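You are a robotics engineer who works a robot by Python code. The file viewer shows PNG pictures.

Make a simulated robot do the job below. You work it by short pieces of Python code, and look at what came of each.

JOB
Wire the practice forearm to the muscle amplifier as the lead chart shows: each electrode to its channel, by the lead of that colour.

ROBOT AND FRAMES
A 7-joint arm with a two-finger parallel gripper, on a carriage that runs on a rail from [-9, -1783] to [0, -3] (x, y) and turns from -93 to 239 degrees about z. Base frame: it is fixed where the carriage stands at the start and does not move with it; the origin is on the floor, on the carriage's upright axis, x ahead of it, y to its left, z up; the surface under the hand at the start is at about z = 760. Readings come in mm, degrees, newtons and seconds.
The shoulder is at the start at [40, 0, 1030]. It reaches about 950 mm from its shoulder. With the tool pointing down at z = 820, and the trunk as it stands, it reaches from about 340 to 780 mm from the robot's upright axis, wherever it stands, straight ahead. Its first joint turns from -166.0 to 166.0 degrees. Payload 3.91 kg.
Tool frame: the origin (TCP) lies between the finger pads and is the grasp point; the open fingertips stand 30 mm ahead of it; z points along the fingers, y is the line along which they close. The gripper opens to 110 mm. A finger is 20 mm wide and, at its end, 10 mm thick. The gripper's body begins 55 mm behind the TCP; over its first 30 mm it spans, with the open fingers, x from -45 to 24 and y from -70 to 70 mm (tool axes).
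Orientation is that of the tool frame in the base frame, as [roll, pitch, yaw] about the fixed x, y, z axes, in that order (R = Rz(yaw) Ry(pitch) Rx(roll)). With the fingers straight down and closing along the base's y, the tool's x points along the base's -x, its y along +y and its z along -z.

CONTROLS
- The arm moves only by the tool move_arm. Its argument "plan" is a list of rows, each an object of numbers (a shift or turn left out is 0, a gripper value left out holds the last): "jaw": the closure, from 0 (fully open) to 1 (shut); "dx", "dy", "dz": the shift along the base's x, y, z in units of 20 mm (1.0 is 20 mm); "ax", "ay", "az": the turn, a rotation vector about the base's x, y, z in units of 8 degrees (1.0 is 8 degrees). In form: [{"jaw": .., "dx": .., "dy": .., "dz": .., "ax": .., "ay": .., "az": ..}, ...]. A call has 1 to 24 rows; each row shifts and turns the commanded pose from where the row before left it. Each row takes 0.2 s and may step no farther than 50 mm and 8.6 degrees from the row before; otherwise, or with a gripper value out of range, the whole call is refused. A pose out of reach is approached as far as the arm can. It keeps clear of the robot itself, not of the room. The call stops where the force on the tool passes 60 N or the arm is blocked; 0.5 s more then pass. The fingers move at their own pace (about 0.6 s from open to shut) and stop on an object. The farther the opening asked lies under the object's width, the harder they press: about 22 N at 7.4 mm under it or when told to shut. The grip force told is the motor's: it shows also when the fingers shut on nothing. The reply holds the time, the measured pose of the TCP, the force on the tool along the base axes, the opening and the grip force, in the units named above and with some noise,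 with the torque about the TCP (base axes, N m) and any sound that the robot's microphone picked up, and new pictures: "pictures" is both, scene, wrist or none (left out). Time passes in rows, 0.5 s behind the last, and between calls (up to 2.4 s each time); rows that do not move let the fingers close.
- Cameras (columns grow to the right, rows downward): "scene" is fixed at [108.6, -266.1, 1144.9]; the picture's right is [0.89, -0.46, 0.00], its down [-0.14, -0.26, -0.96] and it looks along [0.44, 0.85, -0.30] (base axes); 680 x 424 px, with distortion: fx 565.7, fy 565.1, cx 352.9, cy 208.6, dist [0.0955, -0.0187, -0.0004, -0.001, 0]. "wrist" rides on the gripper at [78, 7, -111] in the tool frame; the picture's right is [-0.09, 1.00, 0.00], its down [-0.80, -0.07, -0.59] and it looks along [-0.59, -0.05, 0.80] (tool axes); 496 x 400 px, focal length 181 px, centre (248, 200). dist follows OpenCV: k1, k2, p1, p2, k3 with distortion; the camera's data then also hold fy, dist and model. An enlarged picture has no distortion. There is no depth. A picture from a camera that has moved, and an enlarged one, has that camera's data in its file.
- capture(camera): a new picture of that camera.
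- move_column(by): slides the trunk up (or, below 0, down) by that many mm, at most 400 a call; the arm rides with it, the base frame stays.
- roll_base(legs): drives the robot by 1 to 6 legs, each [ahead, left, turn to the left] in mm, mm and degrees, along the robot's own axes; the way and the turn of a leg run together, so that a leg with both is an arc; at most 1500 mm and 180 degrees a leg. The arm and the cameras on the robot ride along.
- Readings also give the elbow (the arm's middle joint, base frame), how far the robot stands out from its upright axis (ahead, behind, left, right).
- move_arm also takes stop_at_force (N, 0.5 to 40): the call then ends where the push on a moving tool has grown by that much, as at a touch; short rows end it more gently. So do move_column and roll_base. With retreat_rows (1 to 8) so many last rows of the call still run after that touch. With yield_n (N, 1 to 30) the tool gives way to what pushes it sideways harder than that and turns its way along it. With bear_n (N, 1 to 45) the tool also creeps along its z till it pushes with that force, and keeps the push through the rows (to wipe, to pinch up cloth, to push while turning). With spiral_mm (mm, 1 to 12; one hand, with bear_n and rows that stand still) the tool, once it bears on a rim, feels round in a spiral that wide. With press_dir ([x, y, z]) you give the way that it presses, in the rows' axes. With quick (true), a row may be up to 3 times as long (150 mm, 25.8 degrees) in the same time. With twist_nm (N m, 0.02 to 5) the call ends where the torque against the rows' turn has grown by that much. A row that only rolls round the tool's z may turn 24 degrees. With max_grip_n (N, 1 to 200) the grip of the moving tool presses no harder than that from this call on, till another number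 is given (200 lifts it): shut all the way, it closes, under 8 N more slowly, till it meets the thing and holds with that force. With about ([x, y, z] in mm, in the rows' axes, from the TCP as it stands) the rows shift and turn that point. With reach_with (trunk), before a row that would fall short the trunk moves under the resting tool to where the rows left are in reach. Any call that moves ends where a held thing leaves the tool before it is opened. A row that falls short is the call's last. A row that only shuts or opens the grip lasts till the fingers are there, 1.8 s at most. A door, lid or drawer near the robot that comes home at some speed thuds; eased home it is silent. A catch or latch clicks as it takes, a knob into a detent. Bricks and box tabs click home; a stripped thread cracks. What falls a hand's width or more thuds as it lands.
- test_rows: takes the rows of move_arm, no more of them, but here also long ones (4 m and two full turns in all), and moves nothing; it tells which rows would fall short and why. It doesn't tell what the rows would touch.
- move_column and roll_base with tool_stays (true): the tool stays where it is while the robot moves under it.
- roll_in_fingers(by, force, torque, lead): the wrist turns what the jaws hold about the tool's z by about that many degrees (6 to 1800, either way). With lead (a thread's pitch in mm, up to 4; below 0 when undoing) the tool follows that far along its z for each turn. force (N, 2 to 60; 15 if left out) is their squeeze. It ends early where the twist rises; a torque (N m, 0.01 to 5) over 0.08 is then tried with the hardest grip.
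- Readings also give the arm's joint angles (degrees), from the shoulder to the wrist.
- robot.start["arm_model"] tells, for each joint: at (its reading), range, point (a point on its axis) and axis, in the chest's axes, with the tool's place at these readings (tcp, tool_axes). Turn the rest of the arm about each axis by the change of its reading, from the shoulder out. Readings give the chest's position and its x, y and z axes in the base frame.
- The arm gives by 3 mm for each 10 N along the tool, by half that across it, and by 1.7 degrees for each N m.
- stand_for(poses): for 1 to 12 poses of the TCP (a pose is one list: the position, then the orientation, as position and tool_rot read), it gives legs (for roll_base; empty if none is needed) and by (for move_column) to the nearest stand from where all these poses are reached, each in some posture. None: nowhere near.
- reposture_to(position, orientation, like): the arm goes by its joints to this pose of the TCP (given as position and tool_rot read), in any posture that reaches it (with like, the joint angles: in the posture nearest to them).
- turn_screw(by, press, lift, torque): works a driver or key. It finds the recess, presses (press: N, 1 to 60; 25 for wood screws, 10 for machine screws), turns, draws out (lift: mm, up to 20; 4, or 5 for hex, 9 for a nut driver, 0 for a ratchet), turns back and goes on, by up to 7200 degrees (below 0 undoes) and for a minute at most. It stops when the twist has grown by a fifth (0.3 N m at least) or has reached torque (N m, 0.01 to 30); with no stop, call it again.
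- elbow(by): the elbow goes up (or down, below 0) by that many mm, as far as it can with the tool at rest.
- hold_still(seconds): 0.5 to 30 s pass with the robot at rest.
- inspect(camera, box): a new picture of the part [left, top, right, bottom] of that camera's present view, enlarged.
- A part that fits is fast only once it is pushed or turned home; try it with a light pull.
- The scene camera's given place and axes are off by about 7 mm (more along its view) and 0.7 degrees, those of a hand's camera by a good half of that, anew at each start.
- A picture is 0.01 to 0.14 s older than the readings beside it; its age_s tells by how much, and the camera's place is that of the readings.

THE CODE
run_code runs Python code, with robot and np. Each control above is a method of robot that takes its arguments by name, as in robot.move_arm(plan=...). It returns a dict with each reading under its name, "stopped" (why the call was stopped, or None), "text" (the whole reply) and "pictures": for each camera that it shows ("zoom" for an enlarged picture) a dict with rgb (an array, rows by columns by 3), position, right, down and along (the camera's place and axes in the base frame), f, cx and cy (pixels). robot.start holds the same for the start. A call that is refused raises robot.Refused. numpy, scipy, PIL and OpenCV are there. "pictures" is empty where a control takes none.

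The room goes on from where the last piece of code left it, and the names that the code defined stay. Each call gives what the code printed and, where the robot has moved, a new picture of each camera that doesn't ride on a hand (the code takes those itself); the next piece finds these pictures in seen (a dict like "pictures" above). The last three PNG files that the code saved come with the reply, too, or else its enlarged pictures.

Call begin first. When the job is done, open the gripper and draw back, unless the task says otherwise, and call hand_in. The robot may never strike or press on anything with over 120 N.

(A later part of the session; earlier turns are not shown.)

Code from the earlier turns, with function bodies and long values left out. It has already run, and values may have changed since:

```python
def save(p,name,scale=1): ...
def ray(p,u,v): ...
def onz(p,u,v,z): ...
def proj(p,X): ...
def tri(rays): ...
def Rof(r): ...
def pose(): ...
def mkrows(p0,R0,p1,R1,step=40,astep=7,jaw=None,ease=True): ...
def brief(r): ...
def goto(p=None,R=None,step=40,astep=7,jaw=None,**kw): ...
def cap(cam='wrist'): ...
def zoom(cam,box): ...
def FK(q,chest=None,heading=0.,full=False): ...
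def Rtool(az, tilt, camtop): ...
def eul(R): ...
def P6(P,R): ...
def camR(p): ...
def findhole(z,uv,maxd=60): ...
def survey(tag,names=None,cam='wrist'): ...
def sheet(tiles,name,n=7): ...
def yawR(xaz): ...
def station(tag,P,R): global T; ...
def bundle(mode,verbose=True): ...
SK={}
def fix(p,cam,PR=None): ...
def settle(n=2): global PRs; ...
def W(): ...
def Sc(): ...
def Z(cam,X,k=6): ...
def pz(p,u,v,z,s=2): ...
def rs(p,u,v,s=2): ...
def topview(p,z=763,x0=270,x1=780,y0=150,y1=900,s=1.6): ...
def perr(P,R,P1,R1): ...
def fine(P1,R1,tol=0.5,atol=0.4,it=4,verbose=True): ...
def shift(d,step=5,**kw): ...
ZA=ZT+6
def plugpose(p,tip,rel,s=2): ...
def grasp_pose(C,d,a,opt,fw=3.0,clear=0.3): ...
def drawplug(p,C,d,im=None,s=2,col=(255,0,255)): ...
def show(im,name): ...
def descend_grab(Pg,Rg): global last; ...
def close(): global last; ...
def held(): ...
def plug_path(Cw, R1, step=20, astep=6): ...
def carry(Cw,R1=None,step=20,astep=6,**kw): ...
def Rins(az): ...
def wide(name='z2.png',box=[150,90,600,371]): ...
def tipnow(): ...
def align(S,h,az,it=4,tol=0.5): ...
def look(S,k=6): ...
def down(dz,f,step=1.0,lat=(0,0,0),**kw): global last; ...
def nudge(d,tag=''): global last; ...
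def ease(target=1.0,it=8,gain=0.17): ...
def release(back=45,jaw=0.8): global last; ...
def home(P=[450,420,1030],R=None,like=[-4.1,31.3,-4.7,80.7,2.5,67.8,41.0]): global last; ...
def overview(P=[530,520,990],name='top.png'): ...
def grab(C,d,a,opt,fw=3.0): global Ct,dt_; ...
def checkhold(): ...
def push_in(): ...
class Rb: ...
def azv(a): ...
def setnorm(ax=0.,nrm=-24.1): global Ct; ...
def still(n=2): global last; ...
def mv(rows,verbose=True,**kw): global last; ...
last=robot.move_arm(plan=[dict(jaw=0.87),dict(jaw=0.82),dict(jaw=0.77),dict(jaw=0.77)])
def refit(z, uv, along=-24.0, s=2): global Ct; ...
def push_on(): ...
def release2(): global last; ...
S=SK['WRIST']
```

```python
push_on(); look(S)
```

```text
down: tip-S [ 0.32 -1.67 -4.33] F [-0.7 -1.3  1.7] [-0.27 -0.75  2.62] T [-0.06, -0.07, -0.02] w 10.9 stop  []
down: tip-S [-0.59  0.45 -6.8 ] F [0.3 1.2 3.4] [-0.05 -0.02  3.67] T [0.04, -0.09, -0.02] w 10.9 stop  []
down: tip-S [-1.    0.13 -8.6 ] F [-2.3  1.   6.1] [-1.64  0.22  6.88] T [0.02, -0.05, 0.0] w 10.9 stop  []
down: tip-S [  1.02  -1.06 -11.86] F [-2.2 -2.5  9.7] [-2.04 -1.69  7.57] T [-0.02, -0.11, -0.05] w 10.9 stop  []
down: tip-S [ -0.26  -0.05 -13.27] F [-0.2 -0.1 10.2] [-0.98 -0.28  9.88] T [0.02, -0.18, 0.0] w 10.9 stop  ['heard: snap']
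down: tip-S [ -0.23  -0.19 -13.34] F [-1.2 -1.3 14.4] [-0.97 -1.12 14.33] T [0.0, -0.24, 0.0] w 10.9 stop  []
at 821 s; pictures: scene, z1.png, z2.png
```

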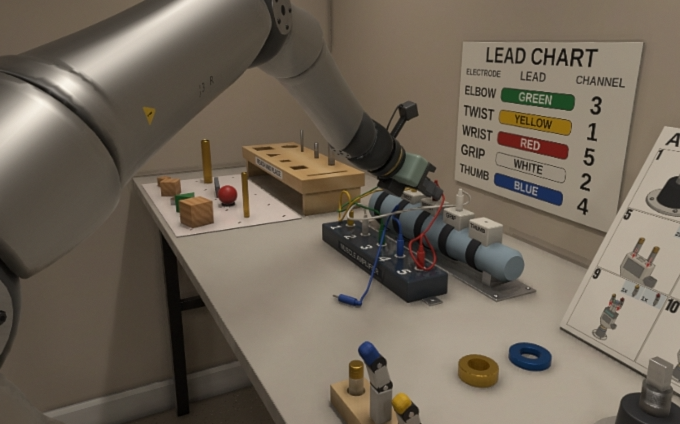

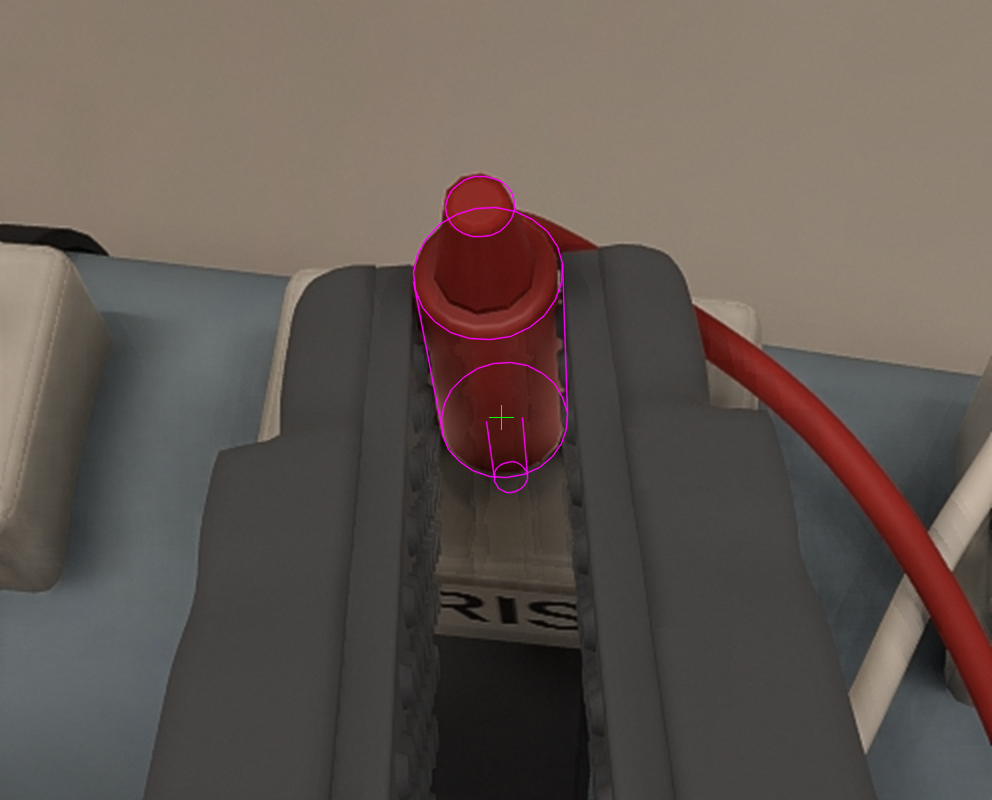

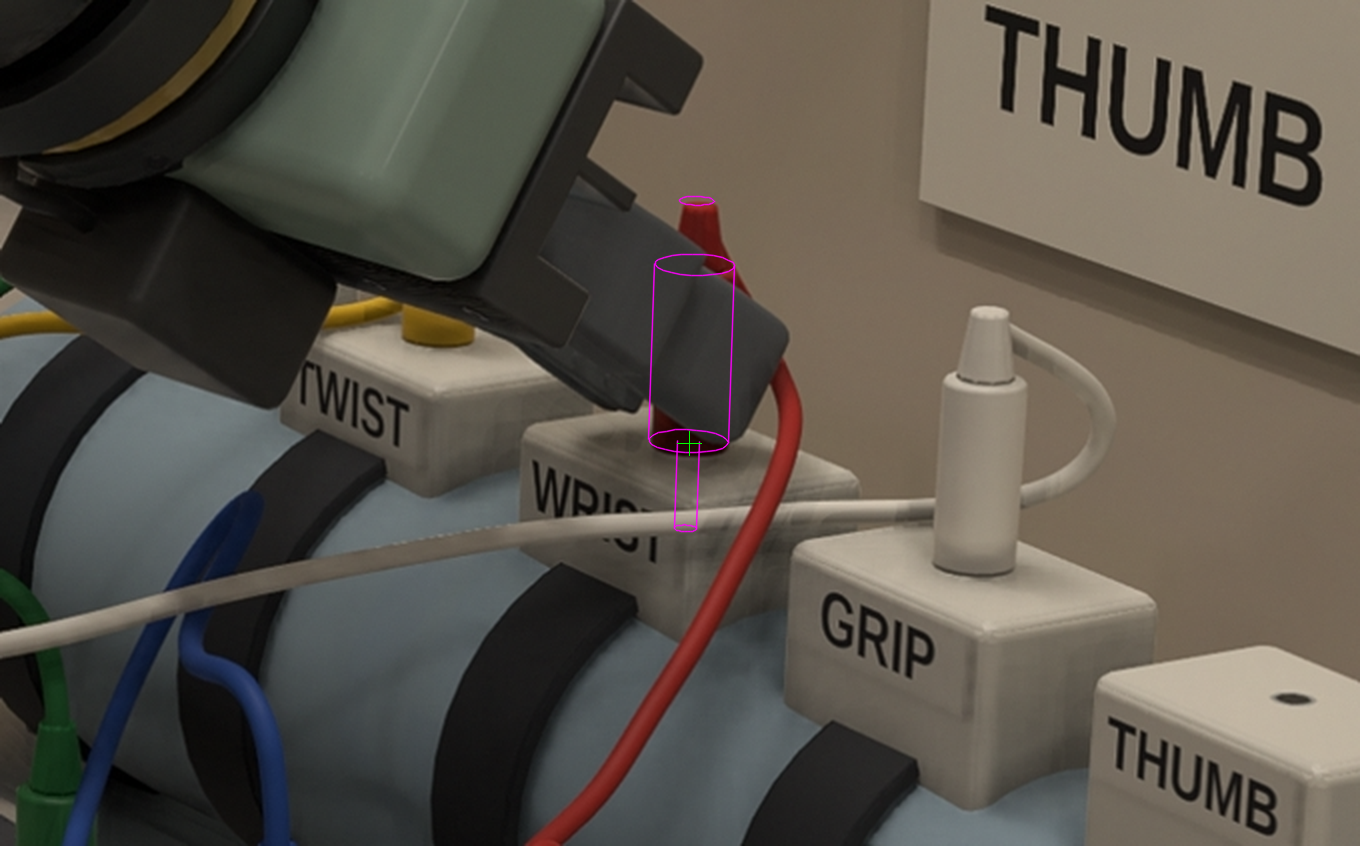

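```python
ease(-2.0,it=11); ease(1.0,it=2); release2(); z=Z('scene',S+[0,0,10],6); save(z,'z1.png',2)
shift([-10,-5,90],step=8,stop_at_force=5); shift([-50,-20,30],step=20); home(); w=overview([510,480,1000]); z=wide('z2.png',[300,160,520,320])
```

```text
ease tip-S [ -0.35  -0.13 -13.37] F [-0.85 -0.56 11.14]
ease tip-S [ -0.16  -0.05 -13.27] F [-0.5  -0.19  6.4 ]
ease tip-S [ -0.18  -0.07 -13.27] F [3.51 2.26 3.23]
ease tip-S [ -0.19  -0.19 -13.26] F [-0.21  0.6   3.64]
ease tip-S [ -0.25  -0.27 -13.3 ] F [0.02 0.42 2.35]
ease tip-S [ -0.3   -0.26 -13.29] F [0.31 0.21 0.43]
ease tip-S [ -0.4   -0.16 -13.29] F [ 1.68 -0.8  -0.24]
ease tip-S [ -0.26  -0.25 -13.23] F [ 1.02 -1.2  -2.  ]
ease tip-S [ -0.42  -0.24 -13.32] F [-0.28 -0.1  -3.68]
ease tip-S [ -0.4   -0.2  -13.26] F [-0.4  -0.64 -3.3 ]
ease tip-S [ -0.51  -0.17 -13.36] F [-0.3  -0.27 -1.26]
ease tip-S [ -0.42  -0.2  -13.32] F [-0.16 -0.16 -0.04]
ease tip-S [ -0.42  -0.2  -13.32] F [ 0.12 -0.02 -0.33]
t 837.7 pos [657.4 534.9 909.1] rot [-179.8  -55.     9.8] F [1.4 0.1 0.4] w 19.7 gf 0.1 q [ -7.   59.   -4.2  64.9 -73.9  27.7 -82.3] stop None
t 842.3 pos [646.7 530.7 996.6] rot [-179.9  -55.     9.8] F [0.6 1.2 0.1] w 19.8 gf 0.1 q [ -4.6  50.4   1.   66.5 -67.4  32.5 -93.9] stop None
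t 843.6 pos [ 597.6  508.1 1028.1] rot [-179.8  -55.     9.8] F [ 0.   0.6 -0.4] w 19.8 gf 0.0 q [ -8.2  40.6  -1.7  79.8 -70.6  31.8 -87.2] stop None
t 846.6 pos [ 448.9  419.5 1030.6] rot [-180.    -0.1 -180. ] F [-0.2 -0.6  0.8] w 19.8 gf 0.0 q [-5.  31.  -4.7 81.4  2.7 67.7 41.3] stop None
t 847.7 pos [511.2 479.5 999.9] rot [-180.    -0.1 -179.7] F [-0.2  0.4 -0.1] w 19.8 gf 0.0 q [-4.1 47.4 -4.4 57.7  3.4 75.1 41.4] stop None
at 848 s; pictures: scene, z1.png, top.png, z2.png
```

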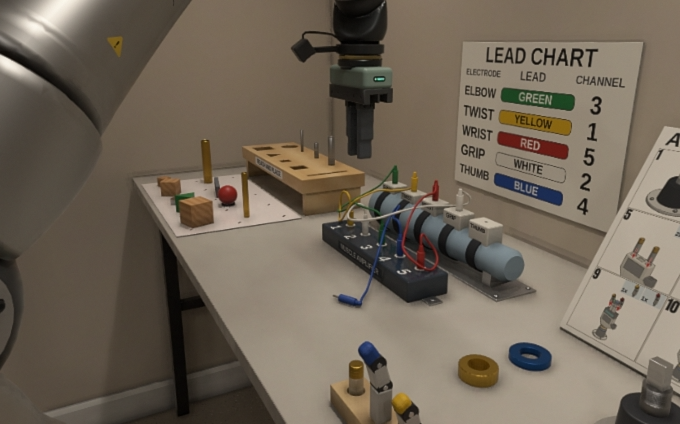

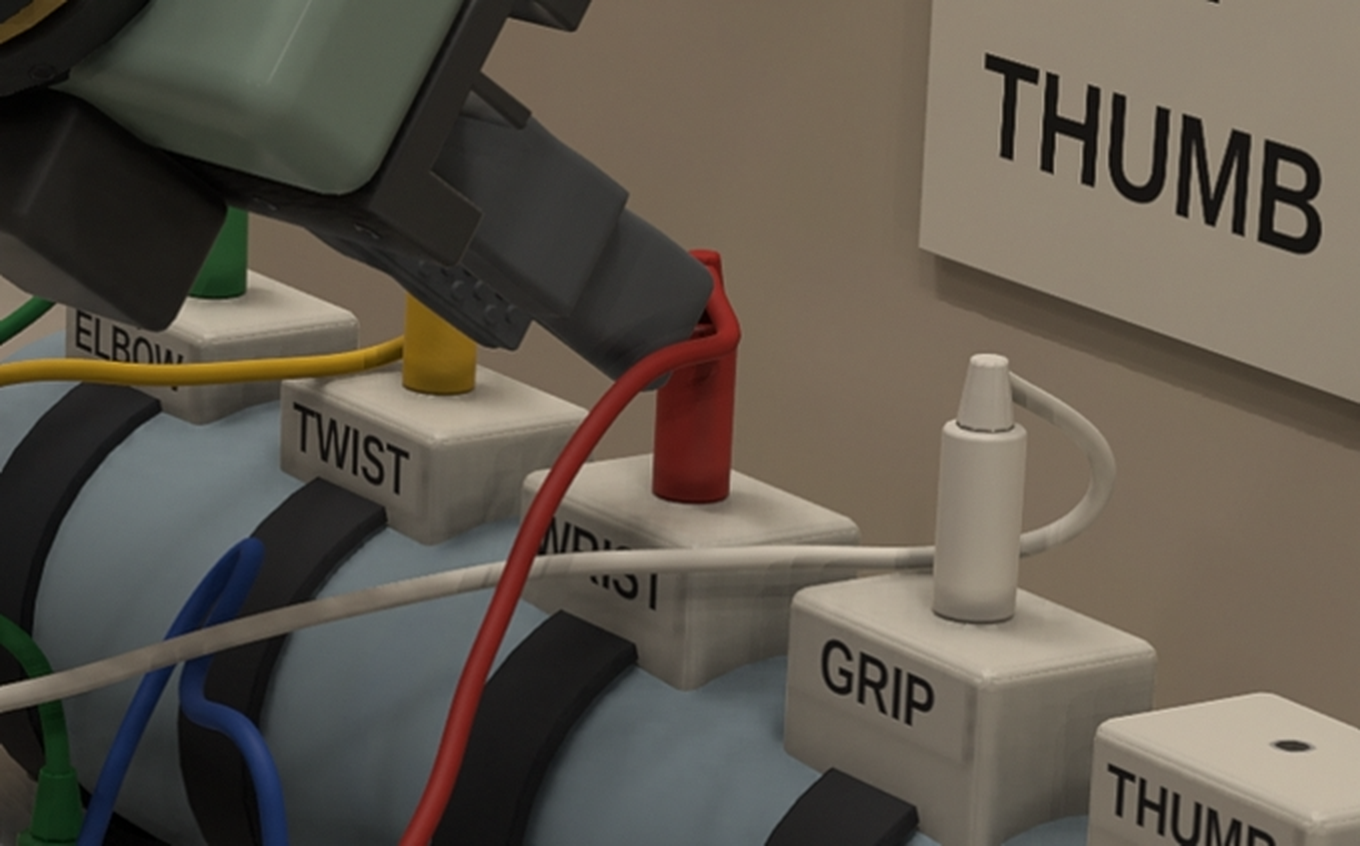

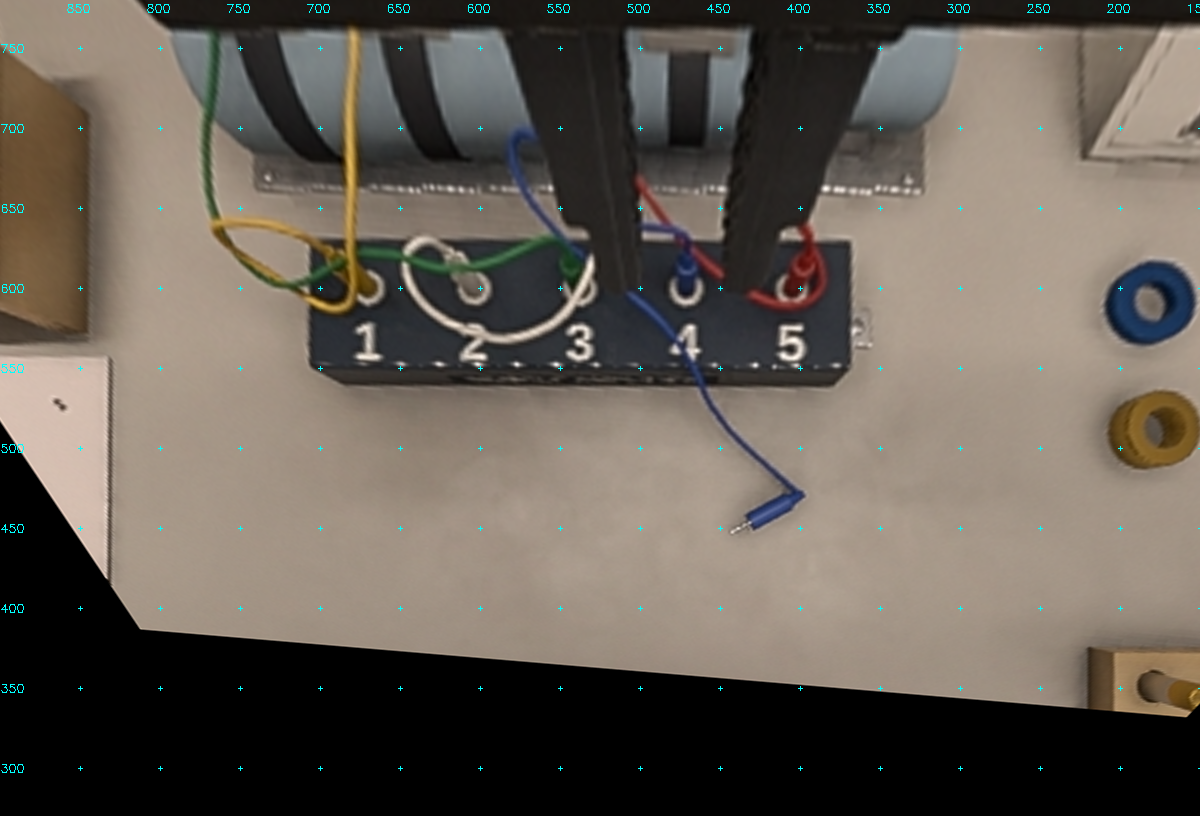

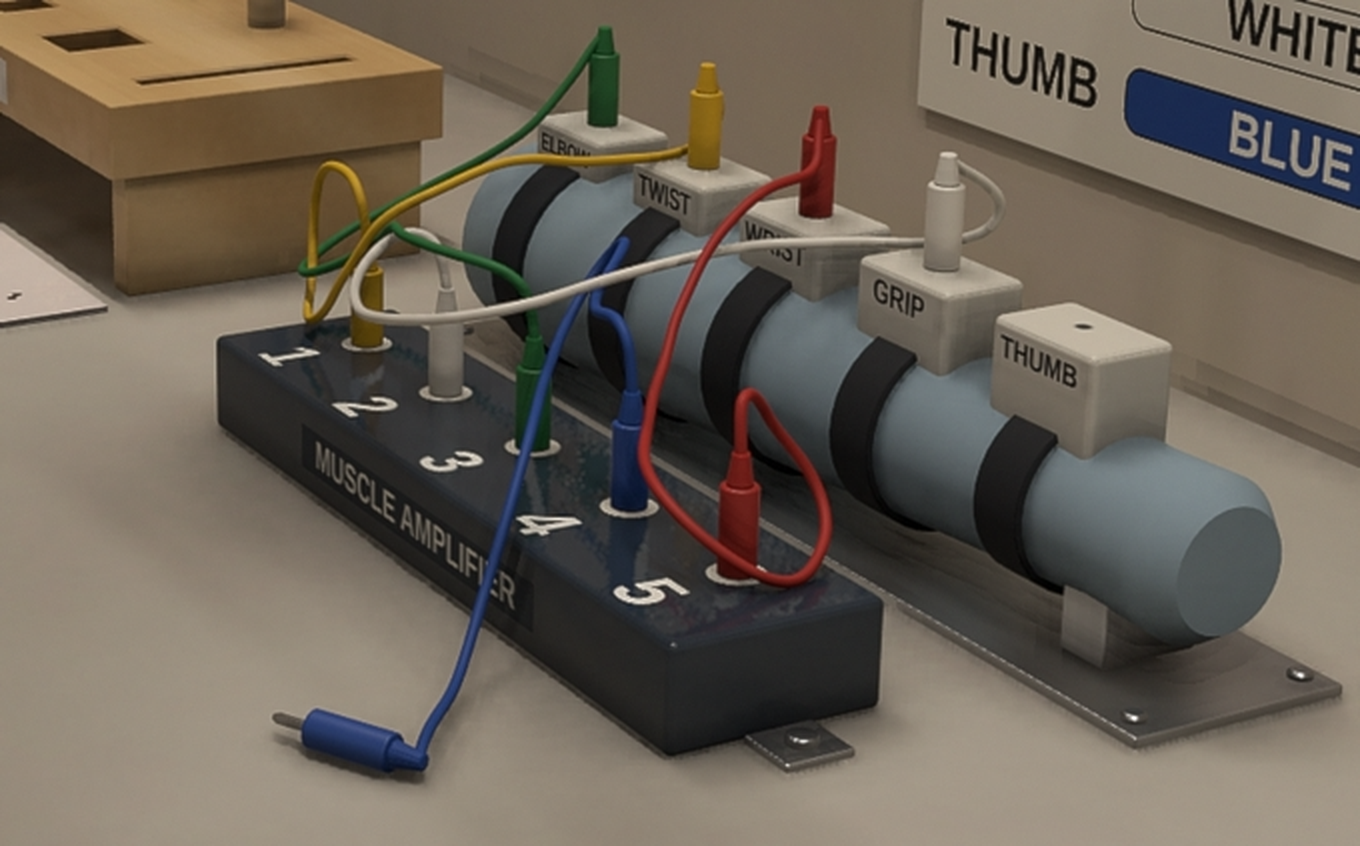

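```python
C=np.array([461,419,ZA]); d=azv(119)
Pg,Rg=grasp_pose(C,d,35,2,fw=2); print(Pg,'cam',Pg+Rg@np.array([78,7,-111]))
P,R=pose(); r1=mkrows(P,R,np.array([470,410,990.]),yawR(-61),40,7); print(len(r1),robot.test_rows(plan=r1)['text'])
goto(np.array([470,410,990.]),yawR(-61),jaw=0.79); goto(Pg+[0,0,130],Rg,step=25,astep=6); goto(Pg+[0,0,35],Rg,step=15,stop_at_force=6); settle(1)
z=Z('wrist',C,4); show(drawplug(z,C,d),'z1.png'); wide()
```

```text
[468.37 405.7  790.81] cam [524.09 290.74 837.  ]
17 every row is in reach
t 852.0 pos [469.2 410.2 989.6] rot [179.9   0.1 -61.3] F [-0.5  0.9  0.4] w 22.8 gf 0.0 q [ 13.8  35.8  20.5  82.5 -13.1  64.1 -68.5] stop None
t 853.7 pos [470.4 406.3 919.5] rot [-179.9   35.2  -61.1] F [ 0.4 -0.8 -0.4] w 22.8 gf 0.0 q [ 38.2  46.4  38.4  91.5  11.4  47.8 -95. ] stop None
t 857.9 pos [469.3 406.2 825.9] rot [-179.8   34.9  -61.1] F [ 0.8  0.4 -0.1] w 22.8 gf 0.0 q [ 36.8  55.7  36.3  92.1   9.   39.5 -98.6] stop None
at 858 s; pictures: scene, z1.png, z2.png
```

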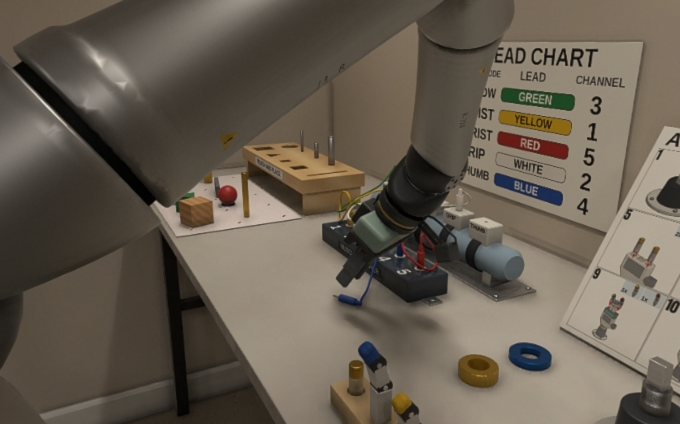

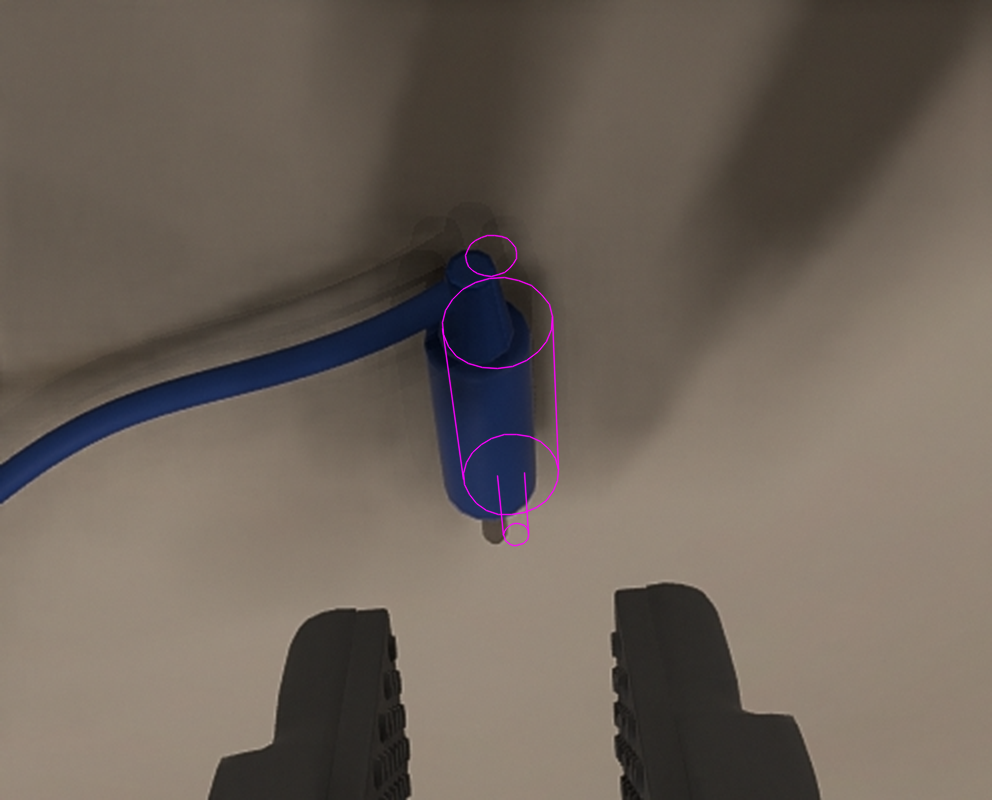

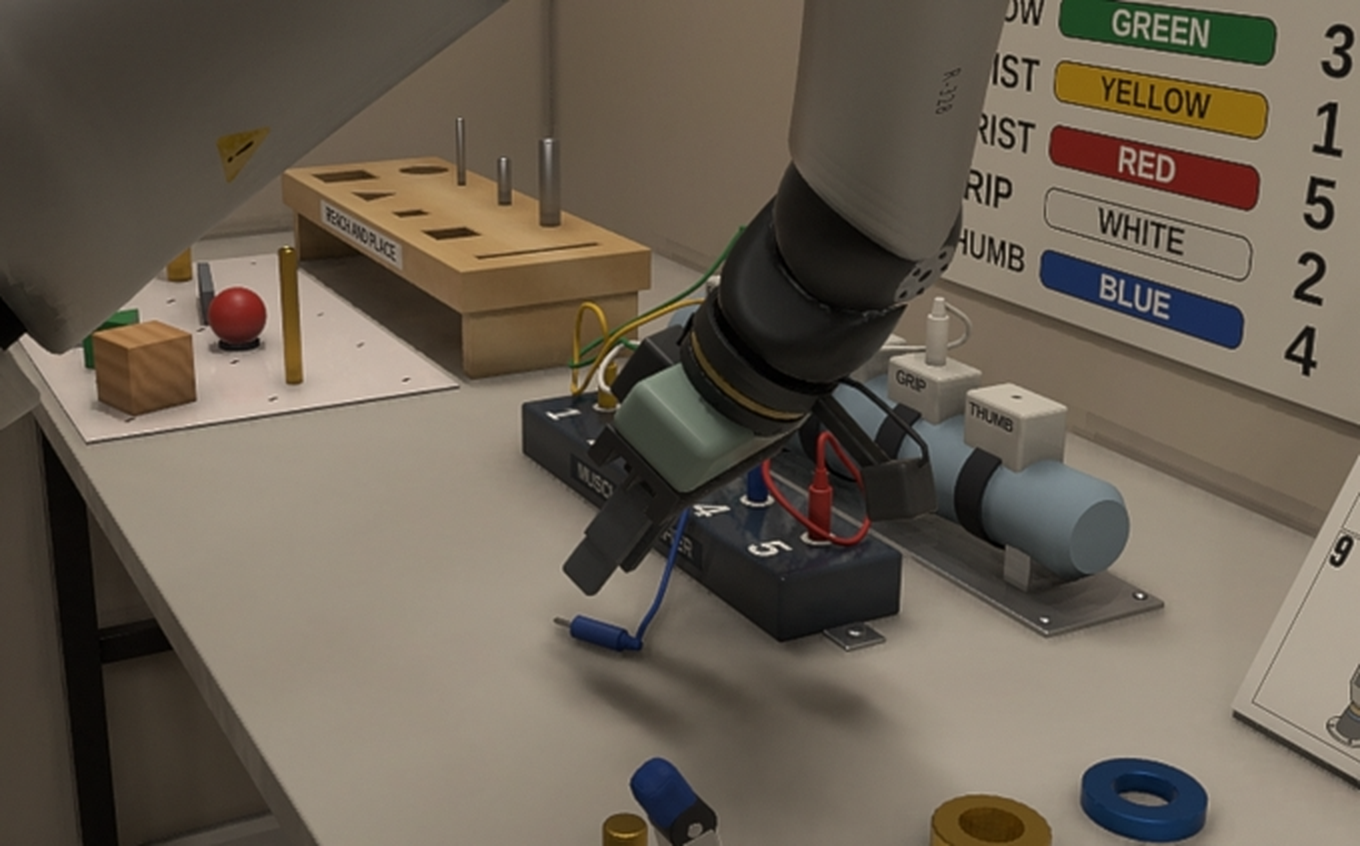

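```python
C,d=plugpose(z,(495,535),(470,270)); print(C,d,np.degrees(np.arctan2(d[1],d[0])))
grab(C,d,35,2,fw=2.0); shift([-5,0,25],step=5,stop_at_force=5); za,zs=checkhold()
```

```text
len 49.97648651881345
[462.81 420.95 766.2 ] [-0.47  0.88  0.  ] 118.33721304901259
t 859.1 pos [468.4 406.4 821.3] rot [179.6  34.7 -61.3] F [-1.  -0.3  0.2] w 22.8 gf 0.1 q [ 36.2  56.1  35.9  91.7   8.8  39.6 -98.3] stop None
t 860.4 pos [469.7 408.2 797.7] rot [-179.9   35.1  -62.2] F [-0.1  0.1 -0.3] w 22.8 gf 0.1 q [ 36.2  58.7  35.6  91.5   8.7  36.9 -99.1] stop None
touch [-0.63 -0.66 -0.71] stopped in row 10: the force on the tool changed by as much as was asked; the commanded pose now lies on the row's line, as far along as the tool got
rest [-0.63 -0.66 -0.71] [0.25, 0.07, -0.54] [-0.13  0.02 -0.01]
t 865.3 pos [469.3 406.9 790.1] rot [-179.9   35.1  -61.6] F [ 0.8 -0.2 -0.1] w 11.1 gf 19.8 q [ 36.2  59.6  35.5  91.3   8.3  36.7 -99.7] stop None
plug in hand [ 1.11 -0.93 28.43]
[-0.82  0.    0.58]
t 867.4 pos [464.4 405.9 816.5] rot [-179.9   35.1  -61.6] F [-0.5 -0.2 -1.7] w 11.1 gf 19.8 q [ 36.8  56.5  36.4  92.9   8.8  37.7 -98.5] stop None
at 868 s; pictures: scene, z1.png, z2.png
```

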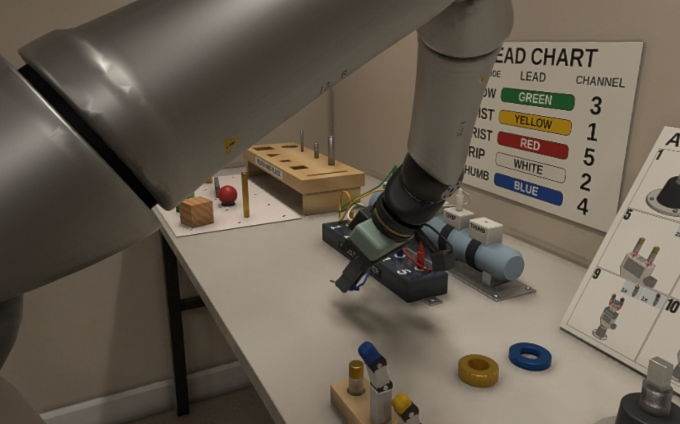

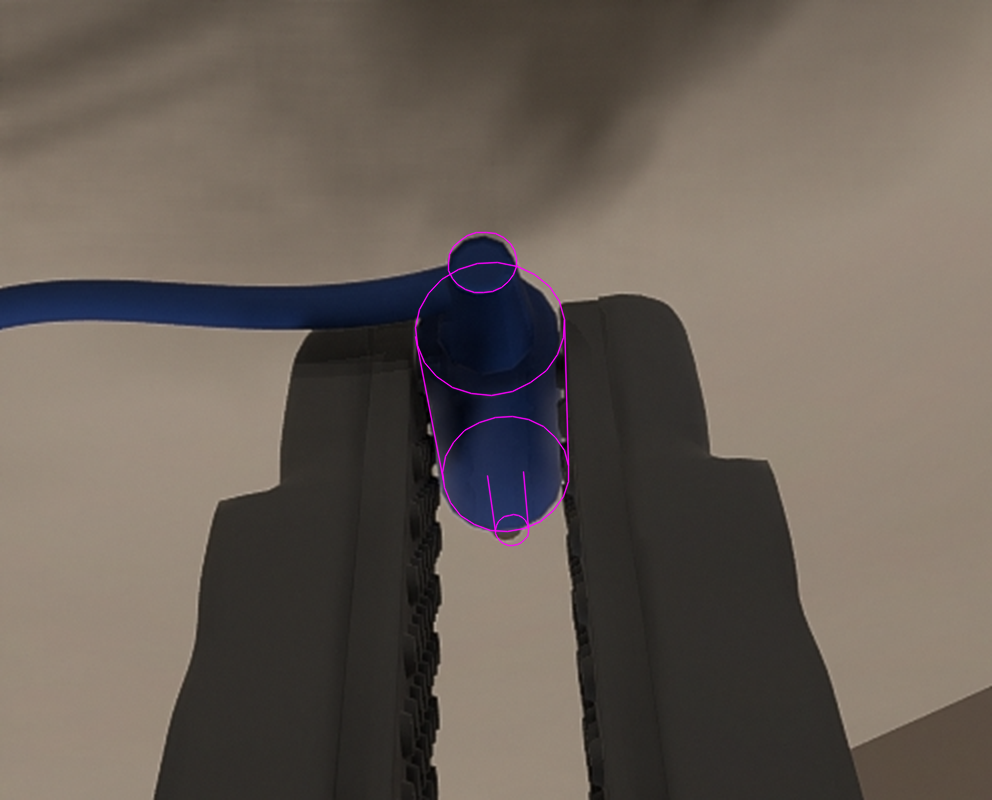

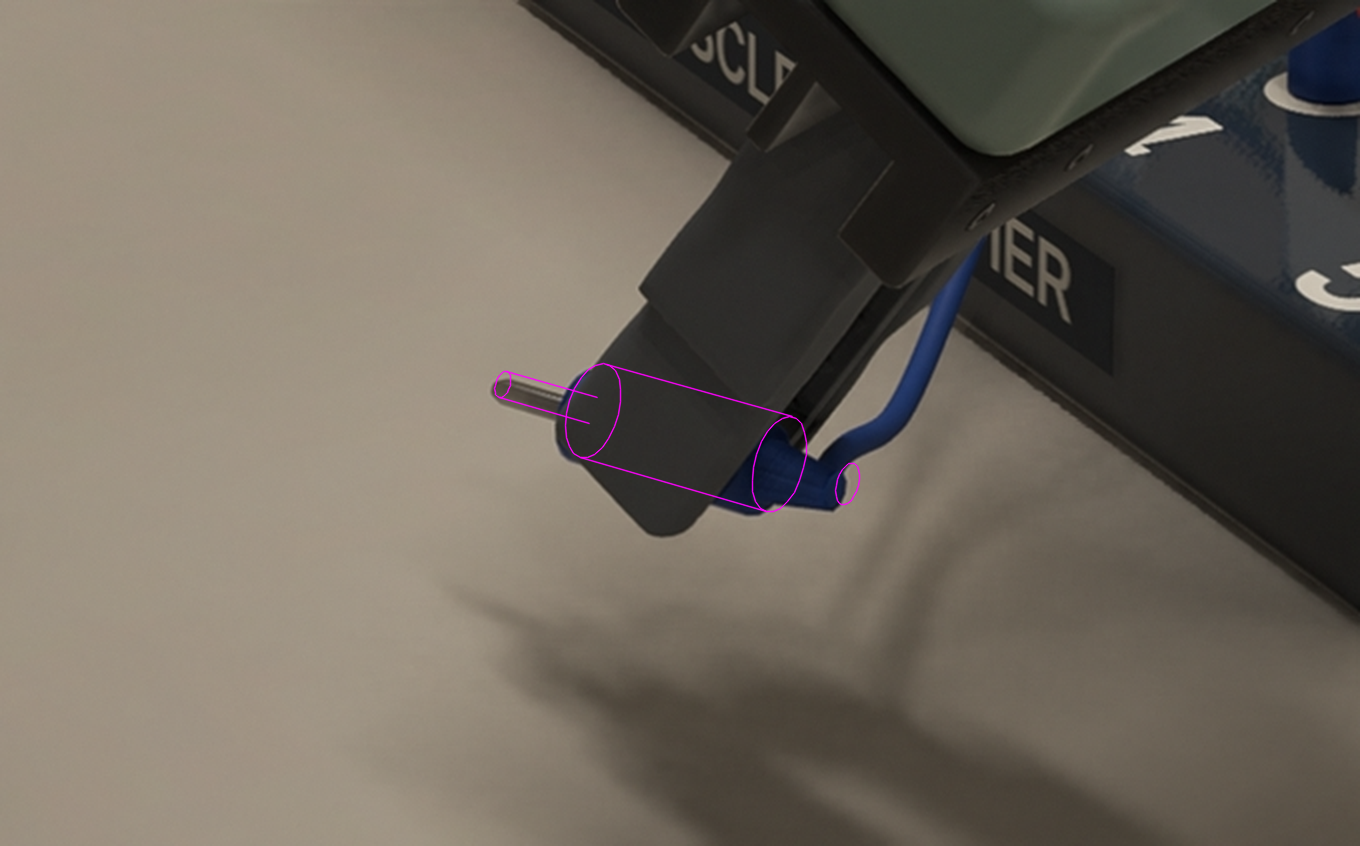

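```python
refit(za,(481,265)); S=SK['THUMB']
carry([420,400,890],Rtool(118,15,False),step=12,stop_at_force=4); settle(1); wide('z1.png')
carry([450,380,980],Rtool(-25,12,True),step=12,stop_at_force=4); settle(1); wide('z2.png'); save(W(),'wa.png',2); print(held(),last['mean force'])
```

```text
refit [ 1.11  0.   28.43] -> [ 0.61 -0.11 29.02] axial 16.190268499019272
t 872.8 pos [423.2 394.9 918.2] rot [179.9  15.  -61.9] F [0.7 0.7 0.3] w 11.1 gf 19.5 q [ 23.1  35.   25.9  99.9   0.4  45.  -79. ] stop None
t 877.5 pos [ 444.1  382.8 1006.4] rot [179.8 -12.2 -24.9] F [-0.6  0.9  0.4] w 11.1 gf 19.9 q [ 13.4  27.4  22.8  94.3 -25.7  59.2 -94. ] stop None
(array([450.31, 380.08, 978.06]), array([-0.62,  0.28, -0.73])) [0.22, -0.31, -0.44]
at 878 s; pictures: scene, z1.png, z2.png, wa.png
```

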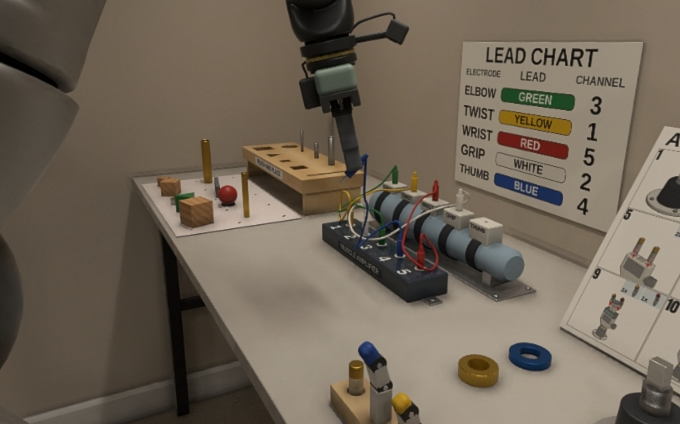

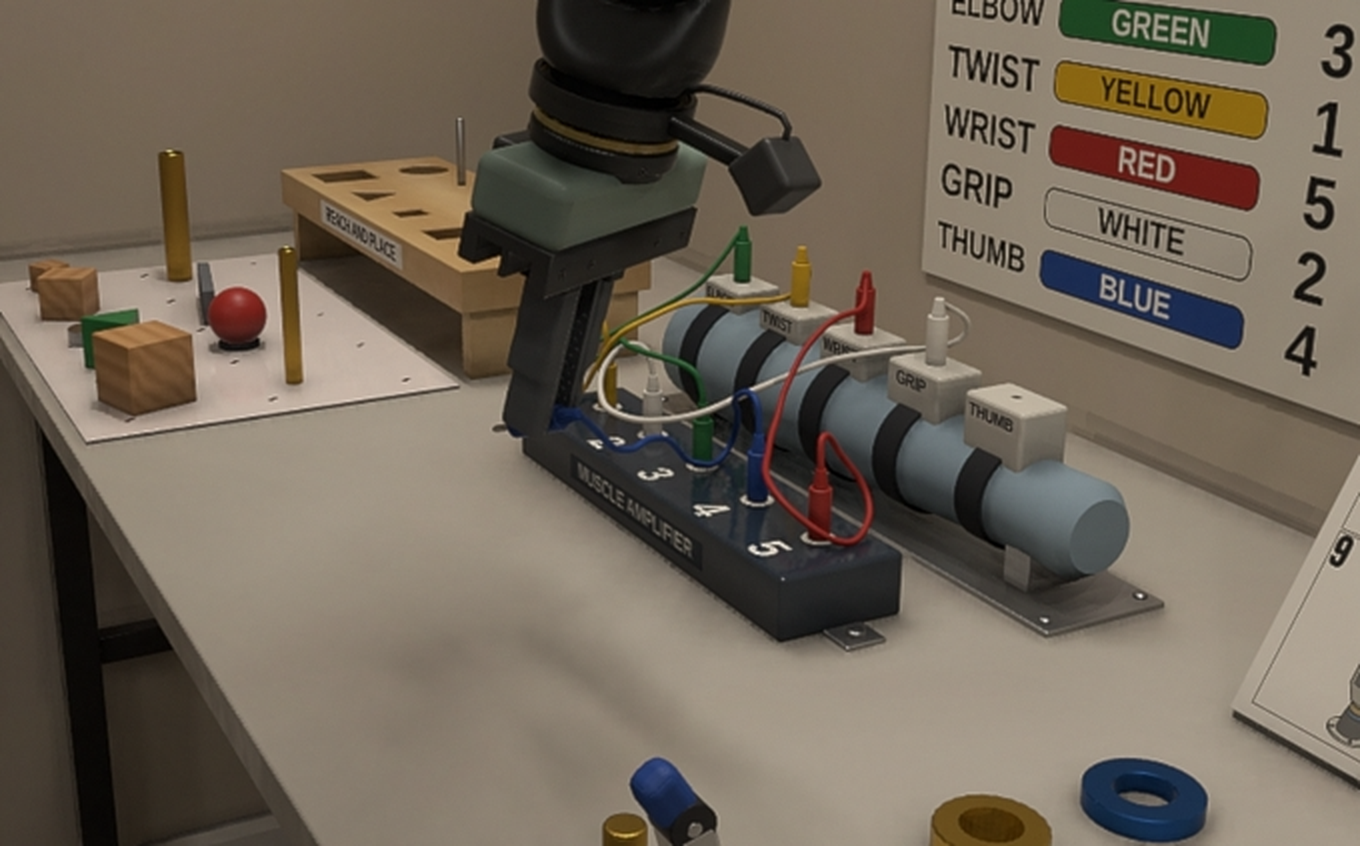

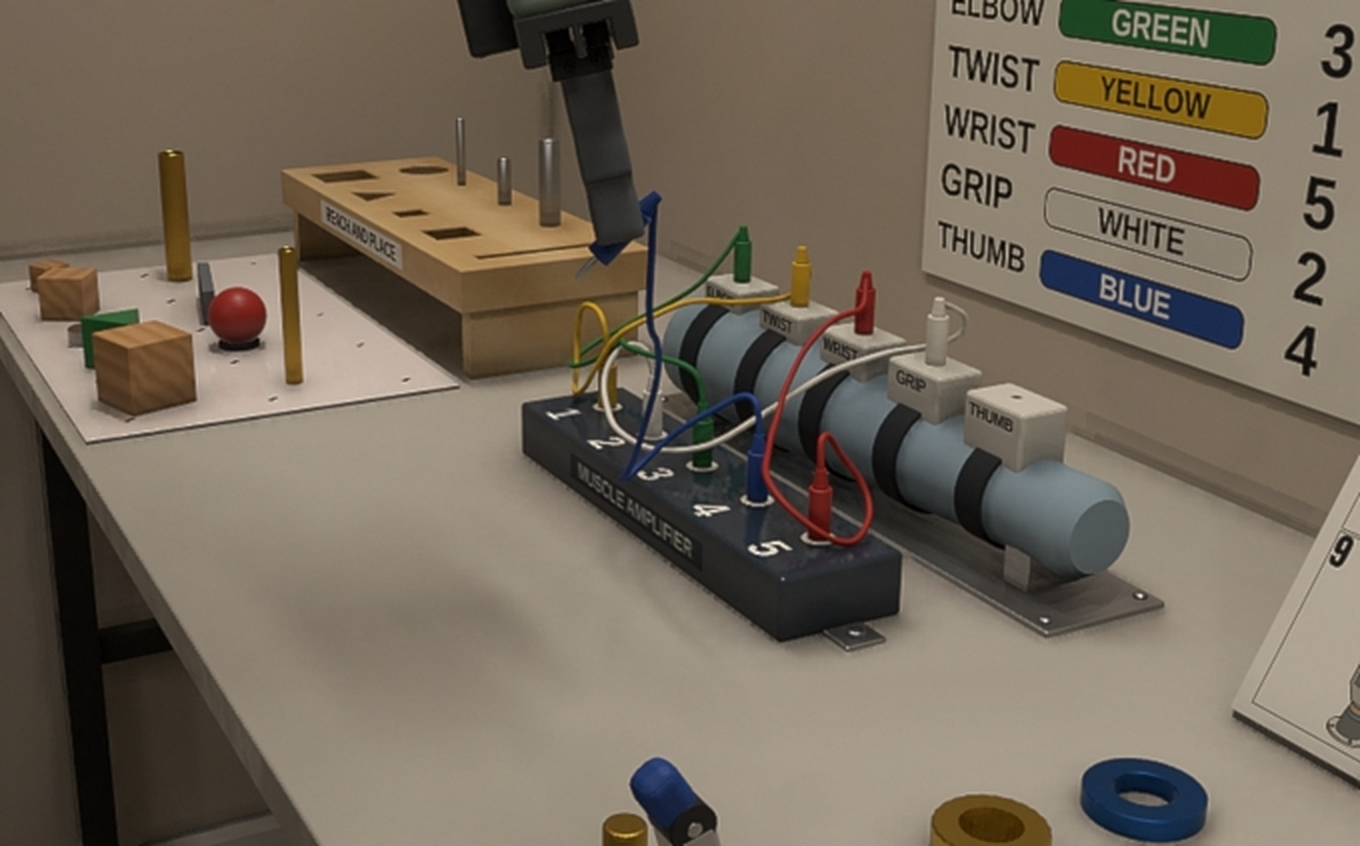

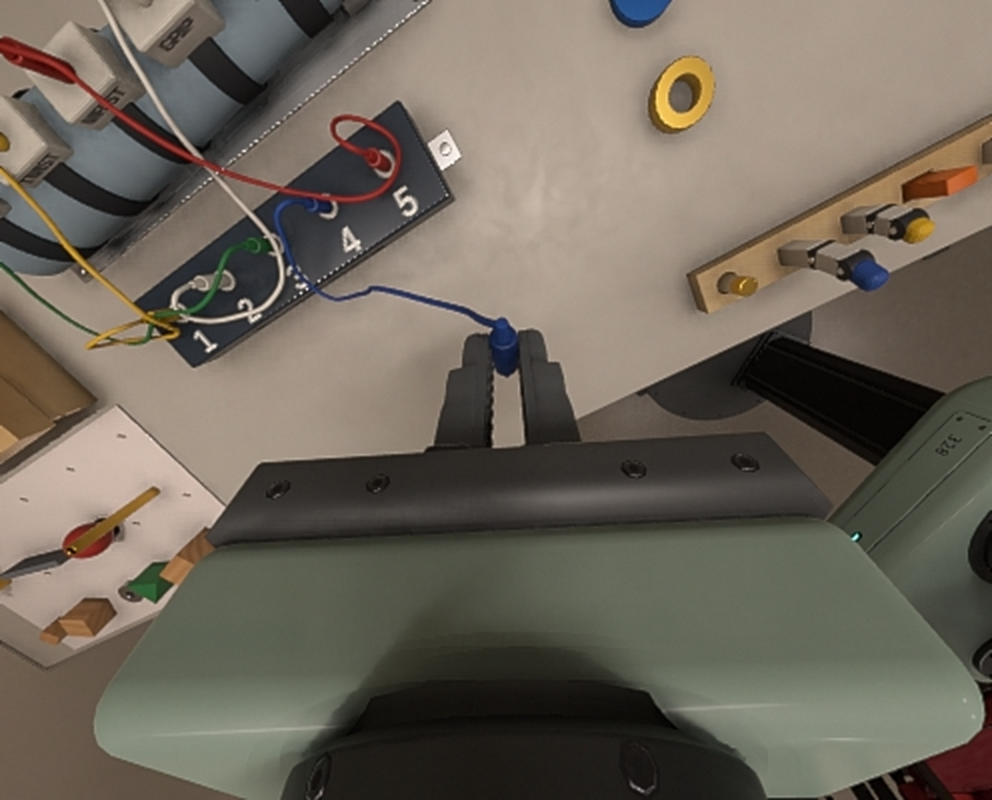

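```python
carry([540,400,1010],Rtool(0,40,True),step=12,stop_at_force=4)
carry([630,400,1005],Rins(0),step=12,stop_at_force=4); settle(1); wide('z1.png')
carry(S+[0,0,90],Rins(0),step=6,stop_at_force=3); settle(1); wide('z2.png'); save(W(),'wa.png',2); print(held(),last['mean force'])
```

```text
t 881.8 pos [ 521.3  399.5 1032.6] rot [-180.   -39.9    0.1] F [-0.5  0.1 -0.2] w 11.1 gf 19.8 q [  6.6  26.   14.7  98.4 -57.7  41.3 -93.5] stop None
t 885.6 pos [ 604.1  399.5 1020.8] rot [179.7 -54.7   0.1] F [ 0.7 -0.7 -0.1] w 11.1 gf 19.9 q [  1.2  33.8   3.4  93.1 -81.3  35.7 -74.2] stop None
t 890.3 pos [677.8 405.1 965.4] rot [-179.6  -54.9   -0.5] F [-0.1  0.1  0.5] w 11.0 gf 19.7 q [  4.2  46.2   1.8  80.4 -82.4  31.6 -75.4] stop None
(array([702.  , 405.3 , 948.81]), array([ 0.,  0., -1.])) [-0.25, 0.19, -0.29]
at 891 s; pictures: scene, z1.png, z2.png, wa.png
```

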